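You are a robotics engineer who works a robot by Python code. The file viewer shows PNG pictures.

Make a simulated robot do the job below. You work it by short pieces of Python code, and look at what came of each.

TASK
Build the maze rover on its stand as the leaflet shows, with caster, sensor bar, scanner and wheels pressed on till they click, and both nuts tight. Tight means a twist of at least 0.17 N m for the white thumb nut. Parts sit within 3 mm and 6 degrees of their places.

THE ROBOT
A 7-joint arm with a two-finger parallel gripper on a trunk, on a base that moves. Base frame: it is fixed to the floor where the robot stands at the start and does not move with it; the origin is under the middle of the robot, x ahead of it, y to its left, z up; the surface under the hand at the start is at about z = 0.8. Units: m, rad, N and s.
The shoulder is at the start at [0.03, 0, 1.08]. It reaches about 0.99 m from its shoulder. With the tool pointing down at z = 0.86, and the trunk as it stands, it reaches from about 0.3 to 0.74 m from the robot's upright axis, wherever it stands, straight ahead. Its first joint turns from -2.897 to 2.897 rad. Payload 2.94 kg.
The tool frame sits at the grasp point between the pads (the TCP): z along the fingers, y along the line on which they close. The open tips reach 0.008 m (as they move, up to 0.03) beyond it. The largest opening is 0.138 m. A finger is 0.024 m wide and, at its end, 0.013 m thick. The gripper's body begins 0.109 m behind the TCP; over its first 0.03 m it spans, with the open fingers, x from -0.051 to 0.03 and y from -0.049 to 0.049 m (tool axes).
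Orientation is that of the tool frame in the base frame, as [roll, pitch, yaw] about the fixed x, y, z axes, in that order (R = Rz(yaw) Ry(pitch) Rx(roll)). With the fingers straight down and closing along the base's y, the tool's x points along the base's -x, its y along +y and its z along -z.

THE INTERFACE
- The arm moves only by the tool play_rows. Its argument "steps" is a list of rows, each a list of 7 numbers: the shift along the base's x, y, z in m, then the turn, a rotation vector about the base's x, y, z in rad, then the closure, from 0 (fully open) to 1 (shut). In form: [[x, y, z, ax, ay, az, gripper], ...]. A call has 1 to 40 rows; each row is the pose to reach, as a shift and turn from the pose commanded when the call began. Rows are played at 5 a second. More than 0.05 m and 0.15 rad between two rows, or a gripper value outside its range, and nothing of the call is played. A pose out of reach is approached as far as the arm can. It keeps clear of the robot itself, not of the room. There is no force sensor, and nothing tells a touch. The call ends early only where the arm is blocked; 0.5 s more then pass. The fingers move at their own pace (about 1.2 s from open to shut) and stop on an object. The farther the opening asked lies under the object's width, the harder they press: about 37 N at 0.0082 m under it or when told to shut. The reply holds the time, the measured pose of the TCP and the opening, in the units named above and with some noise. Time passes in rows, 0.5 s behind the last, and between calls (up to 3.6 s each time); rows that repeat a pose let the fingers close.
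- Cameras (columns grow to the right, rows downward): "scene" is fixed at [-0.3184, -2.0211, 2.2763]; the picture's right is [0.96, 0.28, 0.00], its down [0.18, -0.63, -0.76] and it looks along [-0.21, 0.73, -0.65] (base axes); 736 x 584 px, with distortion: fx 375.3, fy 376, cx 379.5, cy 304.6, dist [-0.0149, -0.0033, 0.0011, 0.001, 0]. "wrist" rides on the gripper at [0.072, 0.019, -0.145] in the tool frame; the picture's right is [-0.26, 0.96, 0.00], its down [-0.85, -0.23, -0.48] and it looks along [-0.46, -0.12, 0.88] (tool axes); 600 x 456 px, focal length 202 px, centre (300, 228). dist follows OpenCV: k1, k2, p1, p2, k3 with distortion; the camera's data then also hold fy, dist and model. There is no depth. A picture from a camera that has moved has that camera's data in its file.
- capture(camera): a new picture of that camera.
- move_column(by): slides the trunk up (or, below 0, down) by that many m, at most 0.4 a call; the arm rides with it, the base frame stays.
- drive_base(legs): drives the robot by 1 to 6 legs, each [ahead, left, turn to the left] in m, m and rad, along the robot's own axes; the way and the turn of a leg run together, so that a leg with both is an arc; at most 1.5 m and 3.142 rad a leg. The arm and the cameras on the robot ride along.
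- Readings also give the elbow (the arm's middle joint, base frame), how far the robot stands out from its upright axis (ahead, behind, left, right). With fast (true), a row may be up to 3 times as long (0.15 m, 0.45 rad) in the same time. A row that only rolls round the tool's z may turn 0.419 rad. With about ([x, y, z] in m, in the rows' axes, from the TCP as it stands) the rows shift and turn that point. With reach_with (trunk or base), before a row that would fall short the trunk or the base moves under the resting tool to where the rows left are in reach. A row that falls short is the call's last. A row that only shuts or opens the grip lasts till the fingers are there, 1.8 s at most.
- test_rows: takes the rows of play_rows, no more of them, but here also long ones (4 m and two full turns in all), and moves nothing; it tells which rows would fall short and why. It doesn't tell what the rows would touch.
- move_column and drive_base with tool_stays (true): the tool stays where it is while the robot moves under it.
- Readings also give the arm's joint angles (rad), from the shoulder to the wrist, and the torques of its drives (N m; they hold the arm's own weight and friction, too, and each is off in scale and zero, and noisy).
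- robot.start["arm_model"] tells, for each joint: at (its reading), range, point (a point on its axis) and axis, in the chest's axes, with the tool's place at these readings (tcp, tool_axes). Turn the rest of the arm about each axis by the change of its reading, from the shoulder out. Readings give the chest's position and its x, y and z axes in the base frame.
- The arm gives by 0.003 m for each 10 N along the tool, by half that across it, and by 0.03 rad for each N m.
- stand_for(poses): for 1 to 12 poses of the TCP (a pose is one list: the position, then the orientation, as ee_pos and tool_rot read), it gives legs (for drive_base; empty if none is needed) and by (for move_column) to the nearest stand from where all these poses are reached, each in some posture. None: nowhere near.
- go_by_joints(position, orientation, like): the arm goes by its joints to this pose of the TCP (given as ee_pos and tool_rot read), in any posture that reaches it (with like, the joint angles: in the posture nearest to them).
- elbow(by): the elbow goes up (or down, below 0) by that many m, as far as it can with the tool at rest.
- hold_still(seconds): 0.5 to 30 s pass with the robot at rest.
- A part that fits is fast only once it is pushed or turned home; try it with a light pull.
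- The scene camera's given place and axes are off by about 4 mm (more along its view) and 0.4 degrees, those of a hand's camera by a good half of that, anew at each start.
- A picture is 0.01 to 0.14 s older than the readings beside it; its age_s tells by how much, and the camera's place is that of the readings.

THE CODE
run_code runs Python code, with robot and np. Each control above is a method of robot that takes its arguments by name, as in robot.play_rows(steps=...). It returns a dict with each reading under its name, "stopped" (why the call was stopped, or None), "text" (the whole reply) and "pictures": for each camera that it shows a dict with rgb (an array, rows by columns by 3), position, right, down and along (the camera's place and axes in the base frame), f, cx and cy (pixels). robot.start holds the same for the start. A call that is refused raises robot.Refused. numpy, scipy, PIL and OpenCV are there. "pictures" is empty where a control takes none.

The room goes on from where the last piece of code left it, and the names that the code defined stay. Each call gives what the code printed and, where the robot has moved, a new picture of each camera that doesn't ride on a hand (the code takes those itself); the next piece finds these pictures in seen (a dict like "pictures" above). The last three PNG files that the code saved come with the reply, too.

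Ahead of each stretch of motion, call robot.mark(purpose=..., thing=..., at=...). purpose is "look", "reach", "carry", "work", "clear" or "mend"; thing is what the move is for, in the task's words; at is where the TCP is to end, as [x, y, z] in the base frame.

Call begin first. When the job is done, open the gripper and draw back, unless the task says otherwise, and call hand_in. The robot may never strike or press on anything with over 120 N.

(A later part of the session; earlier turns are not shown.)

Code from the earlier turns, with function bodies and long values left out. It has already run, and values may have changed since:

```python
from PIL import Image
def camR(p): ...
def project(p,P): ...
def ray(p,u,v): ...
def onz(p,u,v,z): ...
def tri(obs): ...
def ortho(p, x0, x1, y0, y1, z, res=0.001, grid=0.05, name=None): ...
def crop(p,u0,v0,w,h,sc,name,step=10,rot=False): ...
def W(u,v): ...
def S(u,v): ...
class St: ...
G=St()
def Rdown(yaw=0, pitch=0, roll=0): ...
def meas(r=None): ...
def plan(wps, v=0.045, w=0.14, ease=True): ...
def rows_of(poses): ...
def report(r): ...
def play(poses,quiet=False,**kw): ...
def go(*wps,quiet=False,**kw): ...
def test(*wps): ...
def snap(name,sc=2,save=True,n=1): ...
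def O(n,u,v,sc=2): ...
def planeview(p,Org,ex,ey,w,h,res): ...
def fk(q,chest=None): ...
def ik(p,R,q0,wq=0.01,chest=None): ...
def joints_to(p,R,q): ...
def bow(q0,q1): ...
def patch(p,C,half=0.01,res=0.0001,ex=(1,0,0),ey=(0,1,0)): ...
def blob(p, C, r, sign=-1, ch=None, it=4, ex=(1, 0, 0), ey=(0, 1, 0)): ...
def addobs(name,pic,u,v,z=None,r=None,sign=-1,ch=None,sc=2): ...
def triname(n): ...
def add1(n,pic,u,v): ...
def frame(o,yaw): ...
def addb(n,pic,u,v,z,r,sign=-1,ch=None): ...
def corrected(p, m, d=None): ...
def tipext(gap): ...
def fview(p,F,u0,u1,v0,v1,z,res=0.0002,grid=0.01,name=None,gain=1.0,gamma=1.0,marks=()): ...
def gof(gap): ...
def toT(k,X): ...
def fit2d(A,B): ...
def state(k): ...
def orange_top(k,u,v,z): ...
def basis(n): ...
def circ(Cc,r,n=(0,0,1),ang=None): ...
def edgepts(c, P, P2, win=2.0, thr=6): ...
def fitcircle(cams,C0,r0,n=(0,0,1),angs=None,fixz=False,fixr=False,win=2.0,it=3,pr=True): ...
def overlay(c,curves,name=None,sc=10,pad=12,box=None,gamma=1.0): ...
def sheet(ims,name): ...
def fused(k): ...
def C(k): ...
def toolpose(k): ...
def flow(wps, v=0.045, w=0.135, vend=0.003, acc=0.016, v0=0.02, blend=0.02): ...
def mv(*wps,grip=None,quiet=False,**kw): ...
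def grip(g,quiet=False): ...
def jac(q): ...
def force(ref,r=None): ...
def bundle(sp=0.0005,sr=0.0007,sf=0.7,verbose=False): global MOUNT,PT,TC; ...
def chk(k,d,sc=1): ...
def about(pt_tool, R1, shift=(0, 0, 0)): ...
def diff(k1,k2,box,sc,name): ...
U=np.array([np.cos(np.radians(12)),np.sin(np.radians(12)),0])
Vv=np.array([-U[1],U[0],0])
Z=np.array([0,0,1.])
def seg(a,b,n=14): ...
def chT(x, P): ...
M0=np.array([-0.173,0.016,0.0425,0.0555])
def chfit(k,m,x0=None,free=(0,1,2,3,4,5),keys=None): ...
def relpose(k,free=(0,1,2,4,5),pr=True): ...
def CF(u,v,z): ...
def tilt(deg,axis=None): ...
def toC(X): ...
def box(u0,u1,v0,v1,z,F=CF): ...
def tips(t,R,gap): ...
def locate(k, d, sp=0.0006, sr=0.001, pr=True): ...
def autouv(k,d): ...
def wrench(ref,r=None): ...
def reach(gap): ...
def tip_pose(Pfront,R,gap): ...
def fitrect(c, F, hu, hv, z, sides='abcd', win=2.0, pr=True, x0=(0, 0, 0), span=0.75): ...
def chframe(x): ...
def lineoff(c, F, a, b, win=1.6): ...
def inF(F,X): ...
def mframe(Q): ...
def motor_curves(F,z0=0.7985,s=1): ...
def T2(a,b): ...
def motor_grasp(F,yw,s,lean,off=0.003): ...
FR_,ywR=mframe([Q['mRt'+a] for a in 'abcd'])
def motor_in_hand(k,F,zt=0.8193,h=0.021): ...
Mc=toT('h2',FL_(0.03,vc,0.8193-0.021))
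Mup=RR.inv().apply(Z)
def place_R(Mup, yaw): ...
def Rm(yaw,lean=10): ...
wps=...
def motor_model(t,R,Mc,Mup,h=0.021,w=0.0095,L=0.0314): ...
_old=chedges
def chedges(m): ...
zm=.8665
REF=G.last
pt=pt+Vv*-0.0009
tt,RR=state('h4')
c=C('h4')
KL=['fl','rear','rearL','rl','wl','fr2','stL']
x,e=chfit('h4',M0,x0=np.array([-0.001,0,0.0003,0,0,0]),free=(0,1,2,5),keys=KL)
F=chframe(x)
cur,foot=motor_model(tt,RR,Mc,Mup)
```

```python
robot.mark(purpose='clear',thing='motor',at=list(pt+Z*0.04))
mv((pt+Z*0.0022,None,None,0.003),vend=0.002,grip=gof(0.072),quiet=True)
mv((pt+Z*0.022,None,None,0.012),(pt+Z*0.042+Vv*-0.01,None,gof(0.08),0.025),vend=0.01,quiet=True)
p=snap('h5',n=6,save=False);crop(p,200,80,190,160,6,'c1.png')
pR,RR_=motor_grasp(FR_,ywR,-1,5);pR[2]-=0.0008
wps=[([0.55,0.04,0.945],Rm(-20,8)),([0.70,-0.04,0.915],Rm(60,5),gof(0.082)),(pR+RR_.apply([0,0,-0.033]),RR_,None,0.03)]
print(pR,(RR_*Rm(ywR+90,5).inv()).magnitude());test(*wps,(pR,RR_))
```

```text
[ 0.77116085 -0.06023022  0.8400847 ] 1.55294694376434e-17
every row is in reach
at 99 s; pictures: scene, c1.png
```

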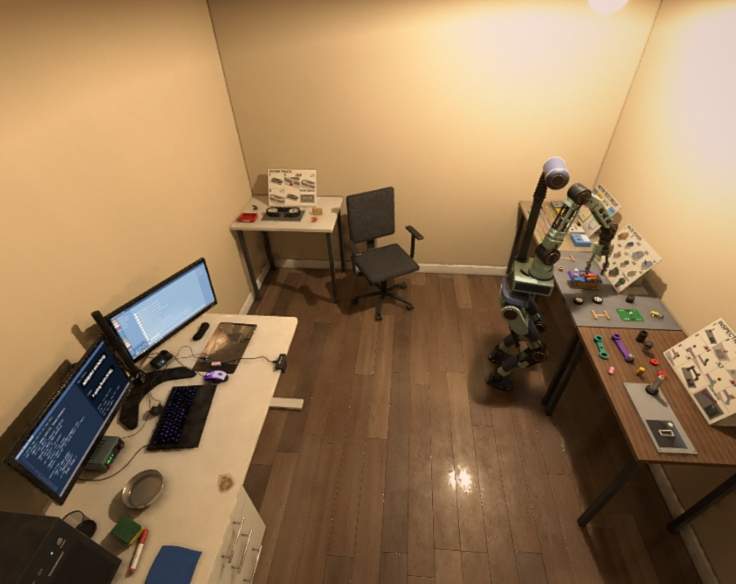

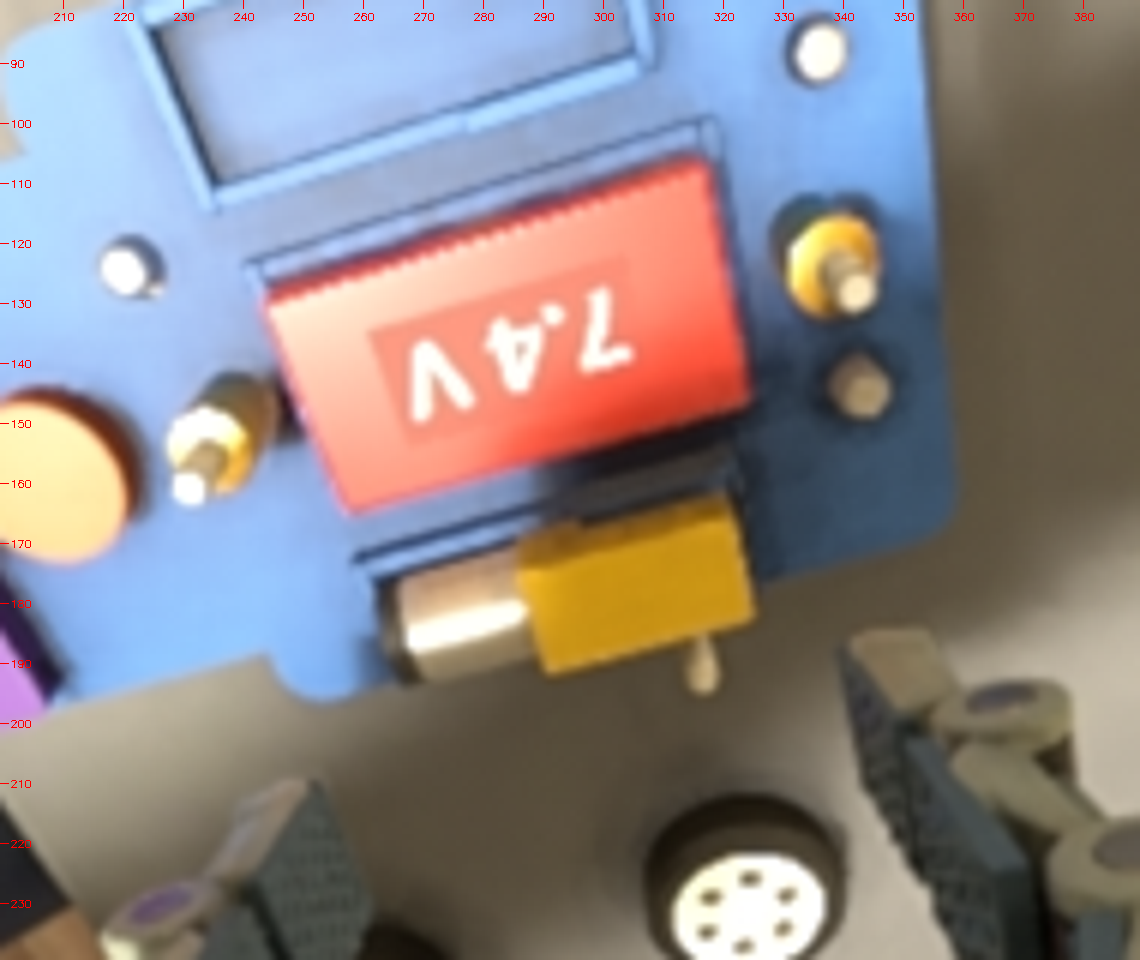

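```python
robot.mark(purpose='reach',thing='motor',at=list(pR))
mv(*wps)
p=snap('i1',n=8);state('i1');c=C('i1')
def motor_curves(F,z0=0.7983,s=1):
    ax=F(1,0,0)-F(0,0,0);sv=F(0,1,0)-F(0,0,0)
    return [box(0,0.037,-0.0095,0.0095,z0+0.021,F),box(0,0.037,-0.0095,0.0095,z0,F),circ(F(0.0628,0,z0+0.011),0.009,ax),circ(F(0.0115,s*0.0262,z0+0.011),0.0027,sv)]
overlay(c,motor_curves(FR_,s=-1),'o.png',sc=10,pad=15);motor_in_hand('i1',FR_)
print(lineoff(c,FR_,(0,-.007,.8193),(0,.007,.8193),2.5),lineoff(c,FR_,(0.037,-.007,.8193),(0.037,.007,.8193),2.5))
```

```text
t 104.3 pos [ 0.7696 -0.0643  0.8722] err_mm [-0.8 -1.3 -0.8] rot_err_deg [-0.06  0.05 -0.22] gap 0.0807 stopped None
   q [0.288, 1.065, 0.38, 0.883, -0.26, 1.22, -1.304] tau [0.72, -21.76, 2.38, -7.32, 0.11, -0.01, 0.04]
i1 tool [ 0.77   -0.0637  0.8723] vs cmd mm [-0.34 -0.75 -0.7 ] deg [-0.05  0.05 -0.19]
far 9.62 near -9.61 bottom near -9.73 tool u,v 0.031074828525280623 -0.009330869232798116
0.77 37.0
at 104 s; pictures: scene, i1.png, o.png
```

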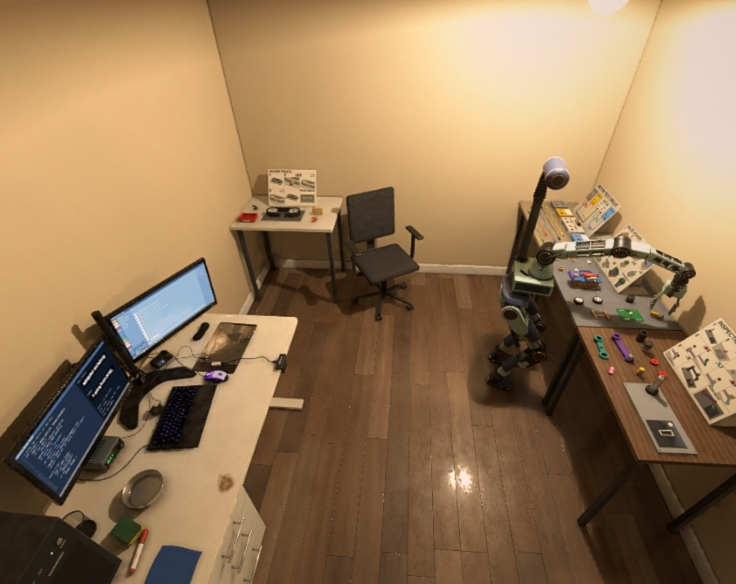

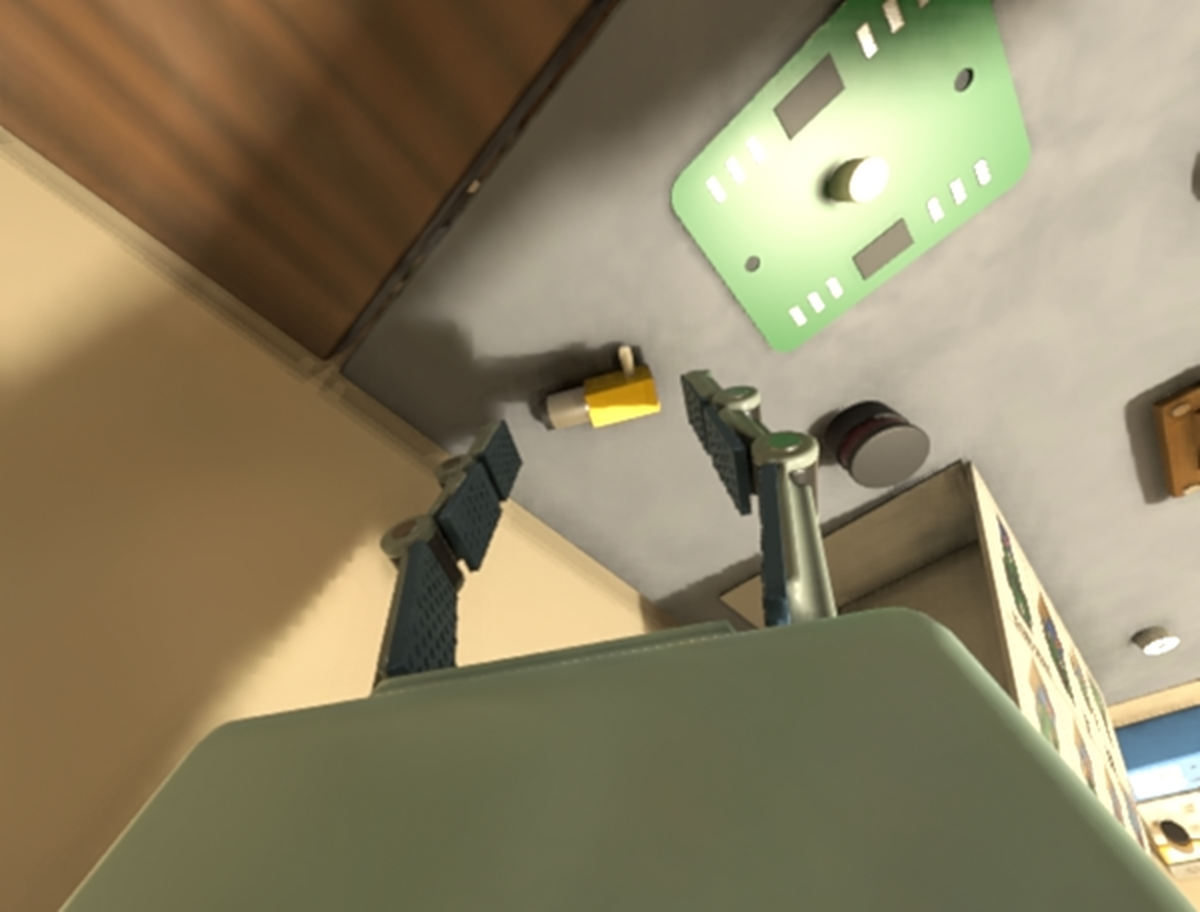

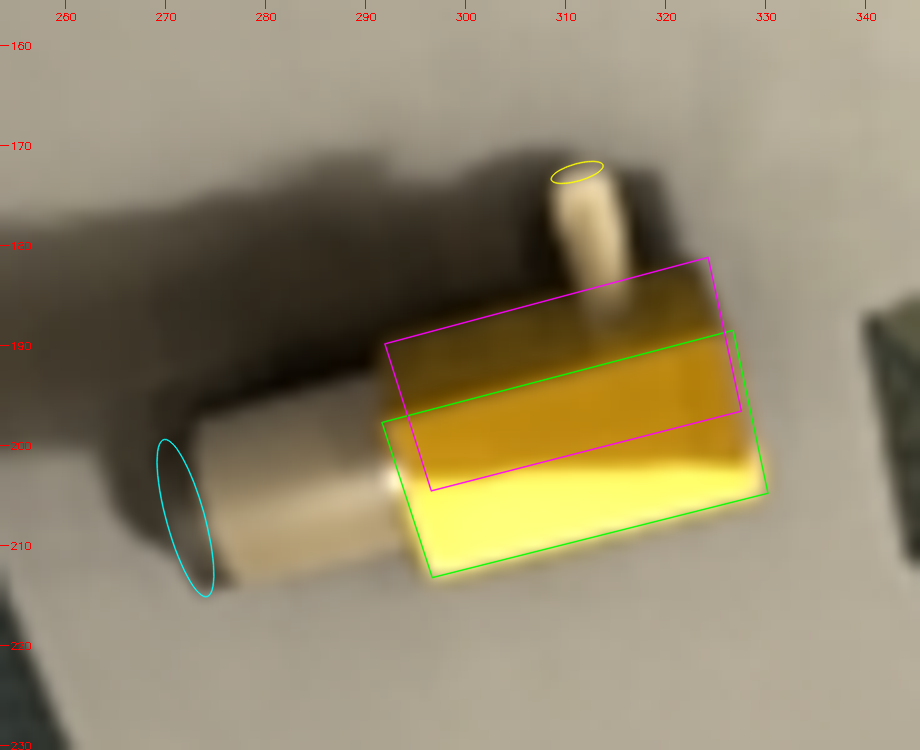

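```python
mv((pR+[0.0008,0.0002,0],None,None,0.012),grip=gof(0.053))
p=snap('i2',n=8,save=False);tt,RR=state('i2');c=C('i2')
far,near,bot=motor_in_hand('i2',FR_)
overlay(c,motor_curves(FR_,s=-1),'c1.png',sc=8,pad=15)
vc=(far+near)/2000
Mc=toT('i2',FR_(0.03,vc,0.8193-0.021));Mc[1]=0;Mup=RR.inv().apply(Z);print(Mc,Mup)
Rp=place_R(Mup,12.1);pt=CF(-0.0565-0.001,0.0414-0.0008,0.8628)-Rp.apply(Mc);print(pt)
wps=[(G.p+[0,0,0.03],None,None,0.02),([0.70,-0.03,0.93],Rm(55,5)),([0.56,0.06,0.96],Rm(-15,5)),(pt+Vv*-0.02+U*0.02+Z*0.056,Rm(-68,5)),(pt+Z*0.035,Rp,None,0.025),(pt+Z*0.012,None,None,0.012)]
test(*[(w[0],w[1] or Rp) for w in wps[1:]])
```

```text
t 106.0 pos [ 0.7711 -0.0602  0.8411] err_mm [-0.9 -0.2  1. ] rot_err_deg [-0.08 -0.01 -0.23] gap 0.0625 stopped None
   q [0.279, 1.108, 0.372, 0.894, -0.267, 1.166, -1.297] tau [0.62, -21.28, 2.63, -7.58, 0.2, 0.13, -0.03]
i2 tool [ 0.7716 -0.0597  0.8412] vs cmd mm [-0.33  0.36  1.13] deg [-0.07  0.   -0.19]
far 10.49 near -8.91 bottom near -9.08 tool u,v 0.03150167305813806 -0.004972836951807206
[-0.00204817  0.          0.04325055] [-8.59440550e-02 -2.76280047e-04 -9.96299926e-01]
[0.39810837 0.20058767 0.9057145 ]
every row is in reach
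at 106 s; pictures: scene, c1.png
```

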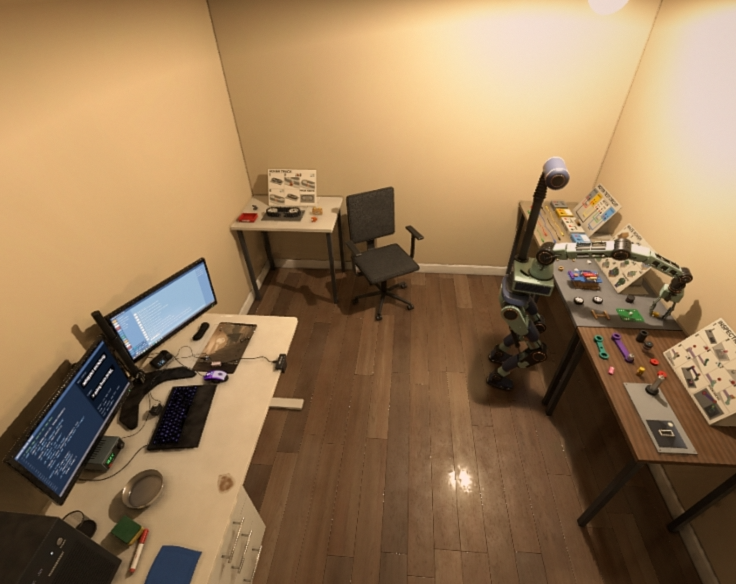

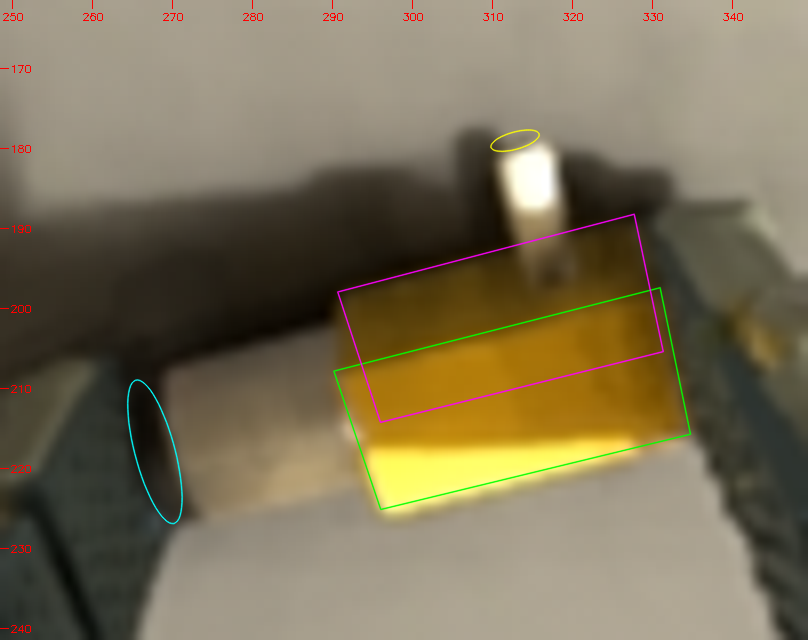

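```python
robot.mark(purpose='carry',thing='motor',at=list(pt))
mv(*wps)
p=snap('i3',n=8);tt,RR=state('i3');c=C('i3')
```

```text
t 111.6 pos [0.3974 0.1995 0.9186] err_mm [-0.7 -1.1  0.9] rot_err_deg [-0.06  0.01  0.17] gap 0.0625 stopped None
   q [-0.565, 0.204, 0.098, 2.199, -0.14, 0.782, 2.119] tau [0.31, -10.71, 0.13, -5.72, -0.04, 0.06, -0.03]
i3 tool [0.3976 0.1998 0.9185] vs cmd mm [-0.48 -0.79  0.75] deg [ 0.   -0.03  0.22]
at 112 s; pictures: scene, i3.png
```

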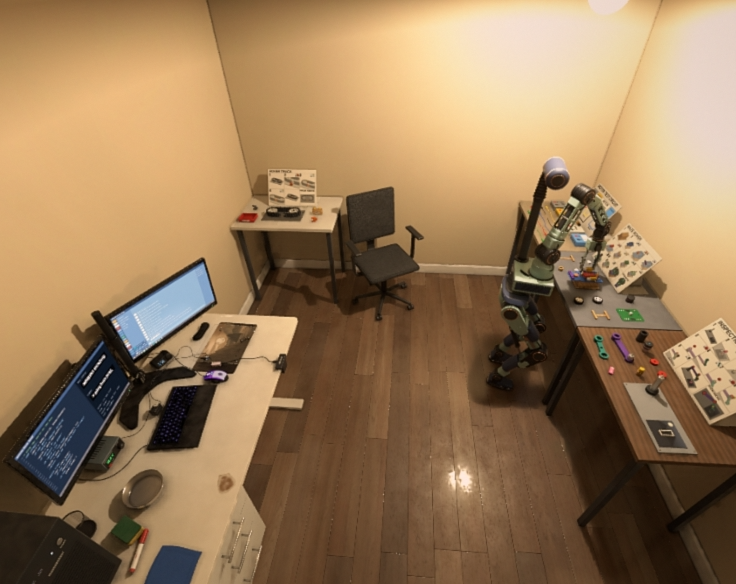

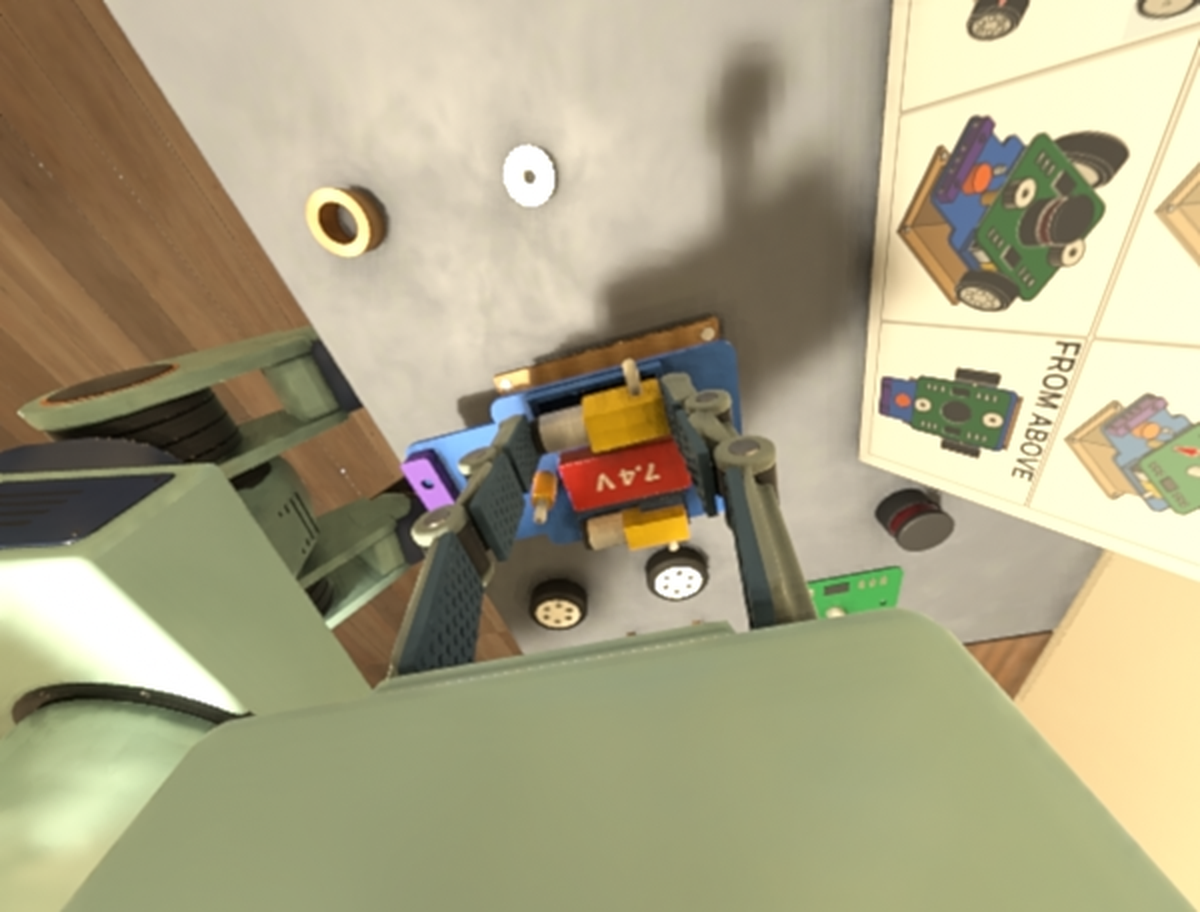

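```python
F=chframe(np.array([-0.0015,-0.0006,0.0008,0,0,np.radians(0.08)]))
cur,foot=motor_model(tt,RR,Mc,Mup)
print(np.round(np.array([inF(F,q) for q in foot]).mean(0)*1000,2))
zm=.8665
print('outer wall inner edge',lineoff(c,F,(-.085,.0515,zm),(-.045,.0515,zm),2),'outer edge',lineoff(c,F,(-.085,.0545,zm),(-.045,.0545,zm),1.2),'rear edge',lineoff(c,F,(.016,.035,.8605),(.016,.048,.8605),2),'step',lineoff(c,F,(-.115,.044,.8605),(-.115,.049,.8605),2),
 'side top',lineoff(c,F,(-.012,.0555,.8605),(.005,.0555,.8605),2),lineoff(c,F,(-.107,.0555,.8605),(-.096,.0555,.8605),2))
overlay(c,cur+[box(-.0887,-.0244,.0515,.0313,.8665,F),box(-.0917,-.0214,.0545,.0283,.8665,F),box(-.115,.016,.0555,.03,.8605,F)],'o.png',sc=11,box=(240,160,378,232),gamma=0.5);
```

```text
[-56.54  40.44  14.25]
outer wall inner edge 52.74 outer edge None rear edge 16.69 step -114.65 side top 56.53 54.95
at 112 s; pictures: o.png
```

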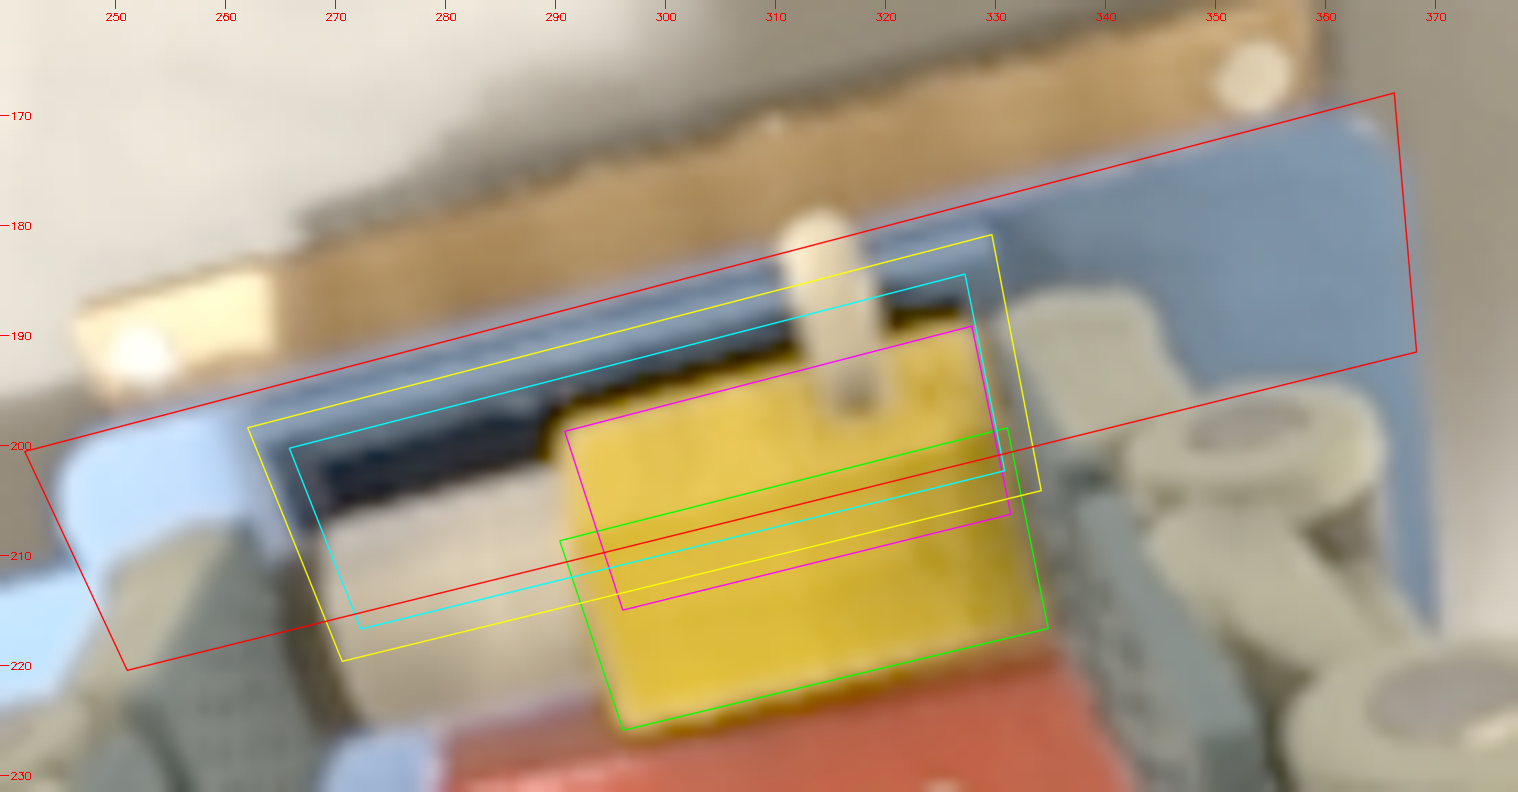

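```python
REF=G.last
pt=pt+Vv*0.0013+U*0.0003
mv((pt+Z*0.0108,None,None,0.002),(pt-Z*0.0005,None,None,0.003),vend=0.002);print(force(REF))
p=snap('i4',n=8,save=False);tt,RR=state('i4');c=C('i4');cur,foot=motor_model(tt,RR,Mc,Mup)
print(np.round(np.array([inF(F,q) for q in foot]).mean(0)*1000,2))
overlay(c,cur[:1]+[box(-.115,.016,.0555,.03,.8605,F)],'o.png',sc=11,box=(240,160,378,232),gamma=0.5);
```

```text
t 113.0 pos [0.3976 0.2037 0.9083] err_mm [-0.5  1.8  3.1] rot_err_deg [ 0.09 -0.13  0.41] gap 0.0625 stopped None
   q [-0.569, 0.229, 0.098, 2.204, -0.145, 0.75, 2.128] tau [1.39, -7.62, -0.61, -4.3, -0.3, -0.06, -0.12]
[ 1.6 -1.4 -7.8]
i4 tool [0.3975 0.2035 0.9081] vs cmd mm [-0.67  1.53  2.91] deg [ 0.2  -0.13  0.39]
[-55.81  44.18   3.89]
at 113 s; pictures: scene, o.png
```

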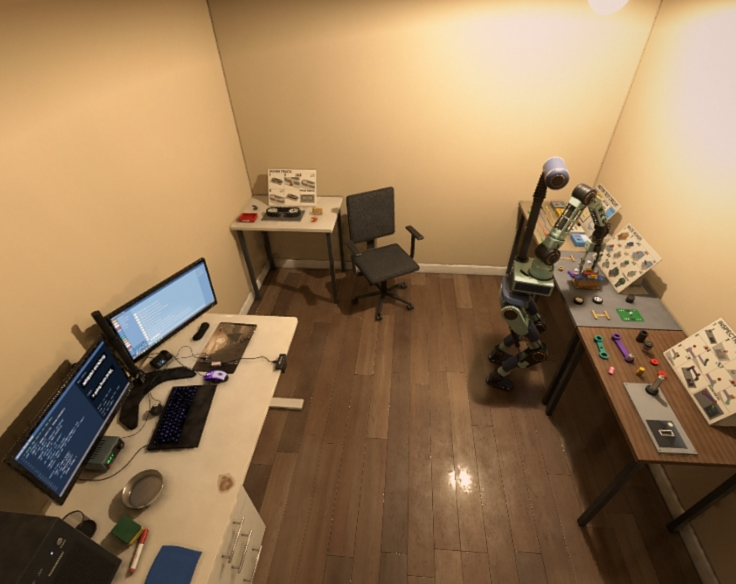

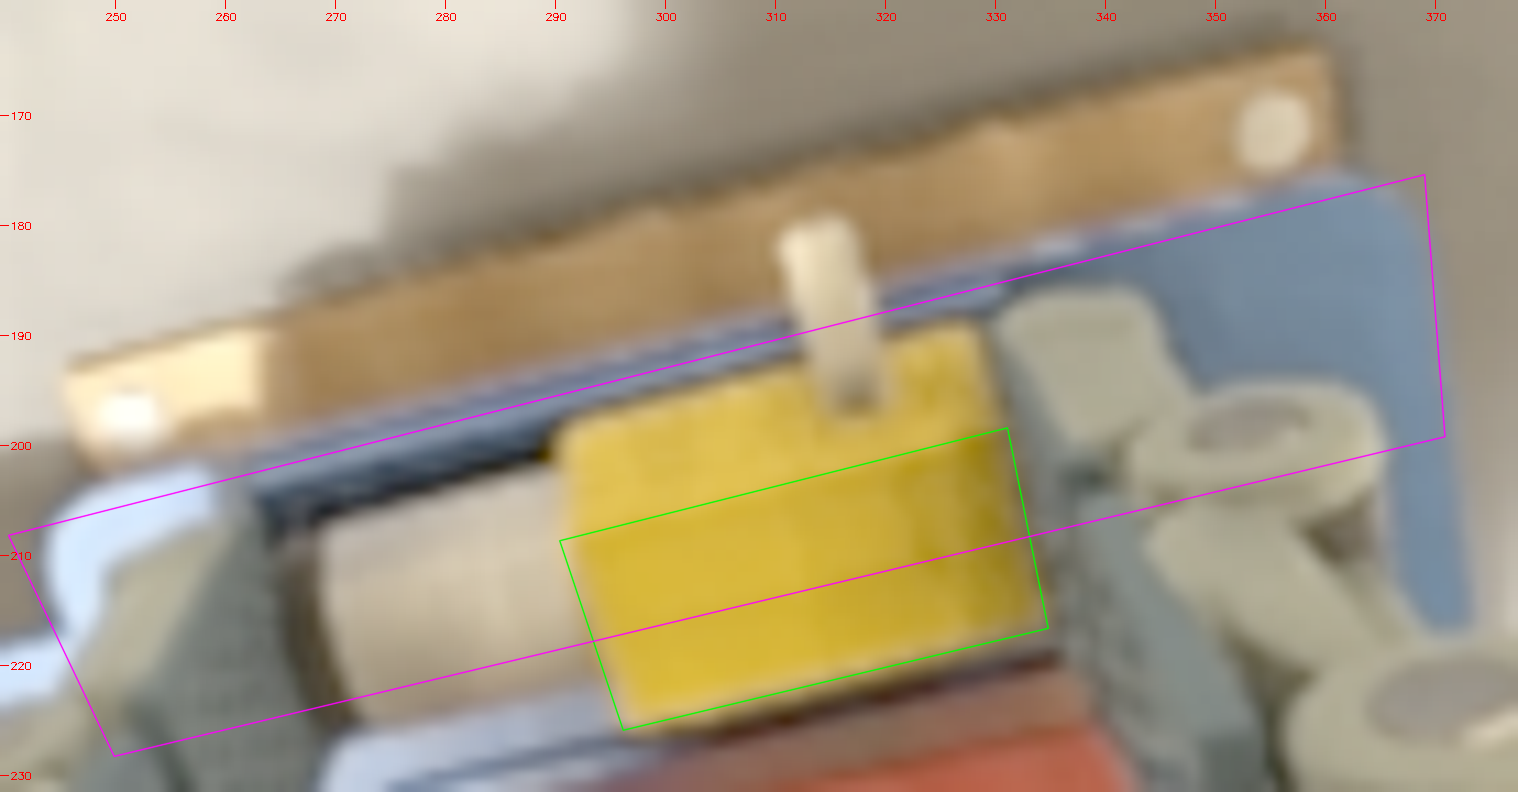

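```python
a=overlay(C('i3'),[box(-.115,.016,.0555,-.0555,.8605,F),box(-.173,-.115,.0425,-.0425,.8605,F)],None,sc=5,box=(190,155,390,295),gamma=0.7)
b=overlay(C('i4'),[box(-.115,.016,.0555,-.0555,.8605,F),box(-.173,-.115,.0425,-.0425,.8605,F)],None,sc=5,box=(190,155,390,295),gamma=0.7)
Image.fromarray(np.concatenate([a,b],0)).save('o.png')
```

```text
at 113 s; pictures: o.png
```

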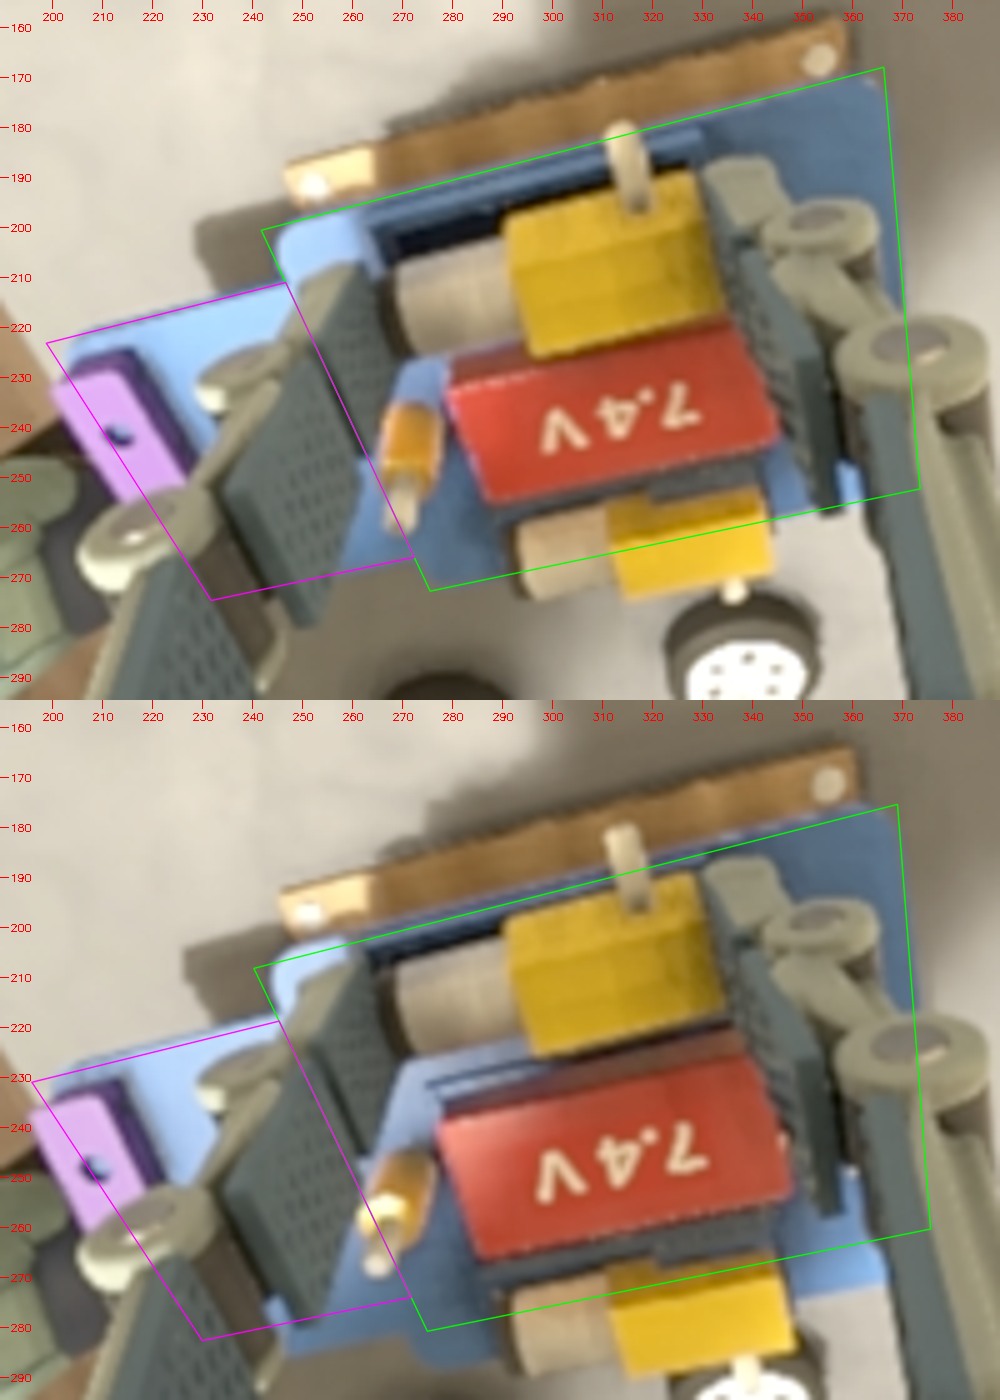

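```python
robot.mark(purpose='mend',thing='motor',at=list(pt))
mv((pt+Z*0.0035,None,None,0.002),(pt+Z*0.0072+Vv*-0.0008,None,None,0.001),vend=0.001);print(force(REF))
p=snap('i5',n=8,save=False);tt,RR=state('i5');c=C('i5');cur,foot=motor_model(tt,RR,Mc,Mup)
print(np.round(np.array([inF(F,q) for q in foot]).mean(0)*1000,2))
print('rear edge',lineoff(c,F,(.016,.035,.8605),(.016,.048,.8605),2),'step',lineoff(c,F,(-.115,.044,.8605),(-.115,.049,.8605),2),'side top',lineoff(c,F,(-.107,.0555,.8605),(-.096,.0555,.8605),2),lineoff(c,F,(-.145,.0425,.8605),(-.125,.0425,.8605),2))
overlay(c,[box(-.115,.016,.0555,-.0555,.8605,F),box(-.173,-.115,.0425,-.0425,.8605,F),cur[1],box(-.0887,-.0244,.0515,.0313,.8675,F)],'o.png',sc=8,box=(190,155,390,295),gamma=0.6);
```

```text
t 114.6 pos [0.399  0.2012 0.9126] err_mm [ 0.7  0.1 -0.3] rot_err_deg [-0.16 -0.07  0.29] gap 0.0625 stopped None
   q [-0.567, 0.218, 0.096, 2.201, -0.143, 0.766, 2.122] tau [0.59, -10.41, 0.18, -5.65, -0.02, 0.18, 0.02]
[-0.3 -0.3 -0.1]
i5 tool [0.3985 0.2012 0.9127] vs cmd mm [ 0.17  0.03 -0.17] deg [-0.1  -0.05  0.3 ]
[-55.42  41.53   8.54]
rear edge 17.22 step -113.98 side top 55.45 42.2
at 115 s; pictures: scene, o.png
```

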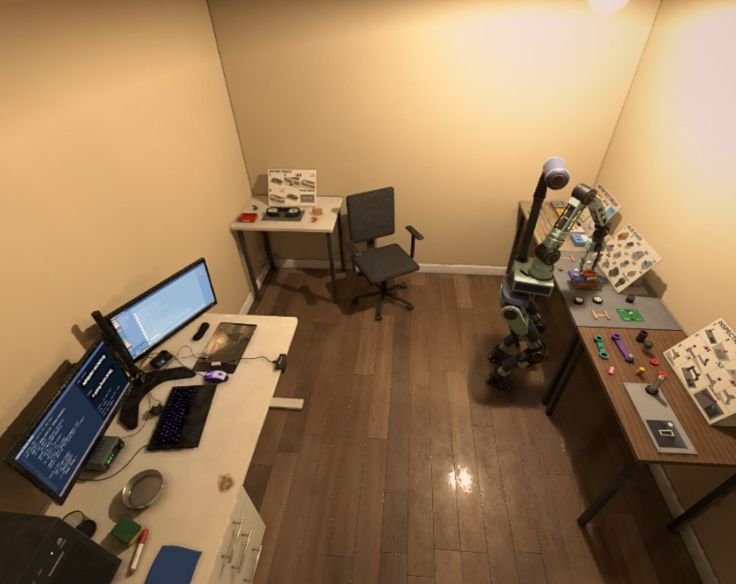

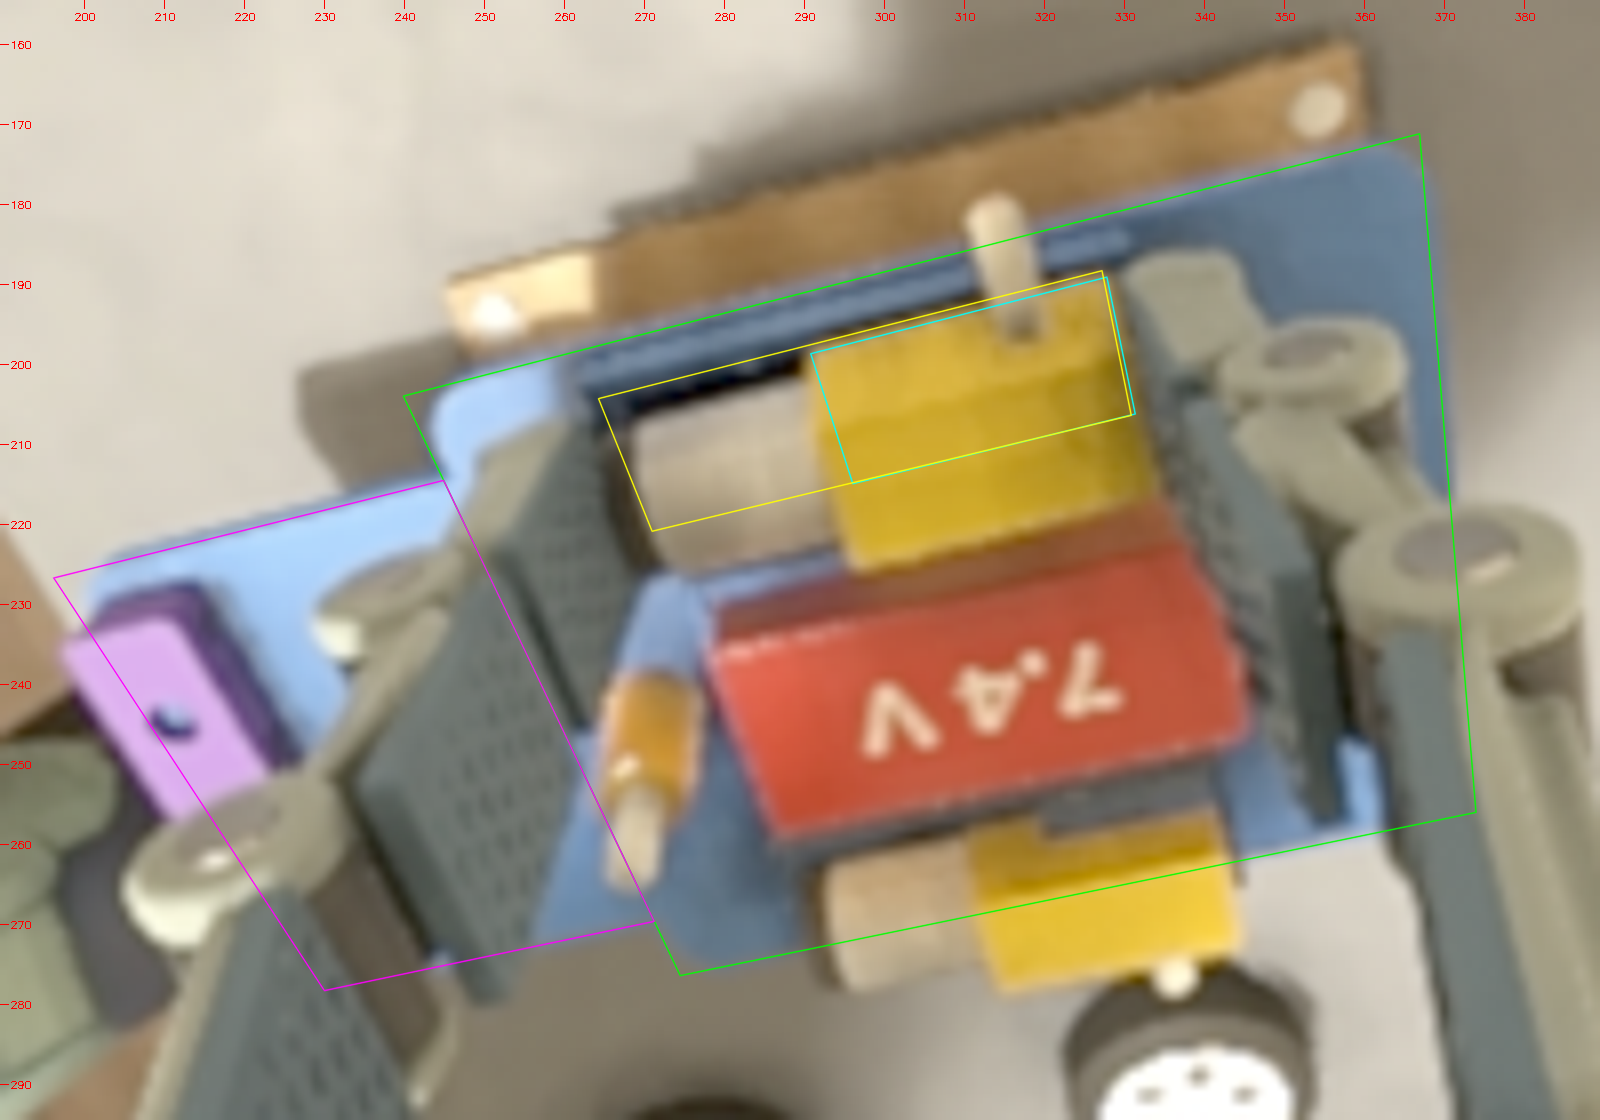

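```python
REF=G.last
p1=G.p+Vv*-0.0014
mv((p1,None,None,0.001),(np.r_[p1[:2],pt[2]+0.0035],None,None,0.0015),vend=0.001);print(force(REF))
p=snap('i6',n=8,save=False);tt,RR=state('i6');c=C('i6');cur,foot=motor_model(tt,RR,Mc,Mup)
print(np.round(np.array([inF(F,q) for q in foot]).mean(0)*1000,2))
overlay(c,[box(-.115,.016,.0555,-.0555,.8605,F),cur[1]],'o.png',sc=8,box=(230,155,390,295),gamma=0.6);
```

```text
t 115.7 pos [0.399  0.2008 0.9087] err_mm [ 0.4  1.  -0.5] rot_err_deg [-0.16 -0.07  0.29] gap 0.0625 stopped None
   q [-0.565, 0.225, 0.094, 2.206, -0.147, 0.754, 2.122] tau [0.6, -10.05, 0.36, -5.85, -0.06, 0.15, 0.0]
[ 0.2  0.1 -0.3]
i6 tool [0.3982 0.2003 0.9084] vs cmd mm [-0.43  0.54 -0.84] deg [-0.09 -0.09  0.26]
[-55.87  40.75   4.17]
at 116 s; pictures: scene, o.png
```

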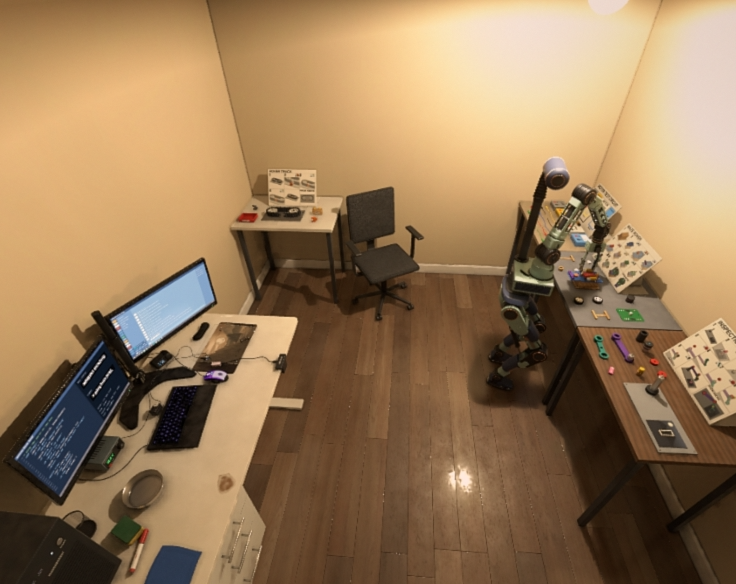

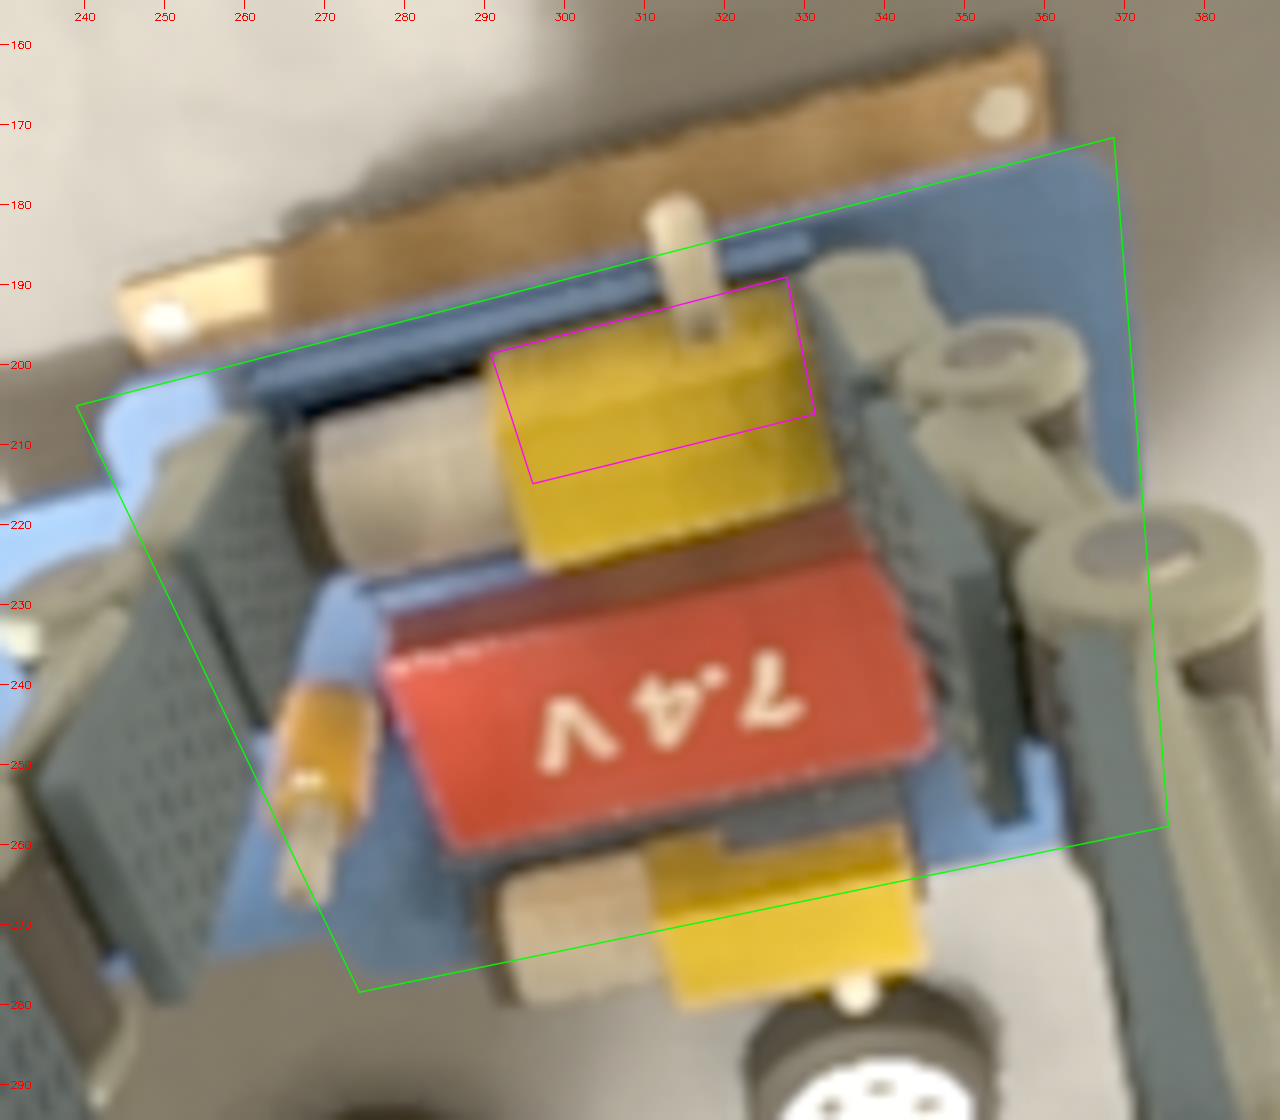

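```python
p1=np.r_[G.p[:2]+Vv[:2]*0.0003,pt[2]-0.0003]
mv((p1,None,None,0.0015),vend=0.001);print(force(REF))
robot.mark(purpose='clear',thing='motor',at=list(p1+Z*0.05))
grip(gof(0.072),quiet=True)
mv((p1+Z*0.022,None,None,0.012),(p1+Z*0.05+Vv*-0.008,Rm(-72,3),gof(0.085),0.025),vend=0.006)
p=snap('i7',n=8,save=False);tt,RR=state('i7');c=C('i7')
x,e=chfit('i7',M0,x0=np.array([-0.001,0,0.0003,0,0,0]),free=(0,1,5),keys=['rear','rearL','fr2','rr','wr','stL']);F=chframe(x);print(np.round(x[:3]*1000,2),round(np.degrees(x[5]),2),round(e,2))
overlay(c,[box(-.115,.016,.0555,-.0555,.8605,F),box(-.062,-.025,.032,.051,.8838,F),box(-.062,-.025,-.032,-.051,.8838,F),box(-.0873,-.0193,-.017,.017,.8775,F)],'o.png',sc=8,pad=12,gamma=0.7);
```

```text
t 116.6 pos [0.3979 0.2006 0.9062] err_mm [-0.6  0.5  0.8] rot_err_deg [-0.16 -0.07  0.29] gap 0.0625 stopped None
   q [-0.567, 0.234, 0.094, 2.21, -0.148, 0.744, 2.126] tau [1.11, -9.82, 0.28, -5.65, 0.05, 0.07, -0.08]
[ 0.3  0.3 -1.4]
t 118.5 pos [0.4001 0.1927 0.9558] err_mm [-0.1  0.5  0.4] rot_err_deg [ 0.14 -0.17  0.13] gap 0.0854 stopped None
   q [-0.517, 0.11, 0.101, 2.182, -0.08, 0.864, 1.925] tau [0.18, -8.51, 0.34, -6.87, -0.09, 0.14, 0.04]
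i7 tool [0.3995 0.1925 0.9557] vs cmd mm [-0.66  0.25  0.24] deg [ 0.13 -0.19  0.11]
[-0.96 -0.41  0.3 ] 0.39 0.1
at 119 s; pictures: scene, o.png
```

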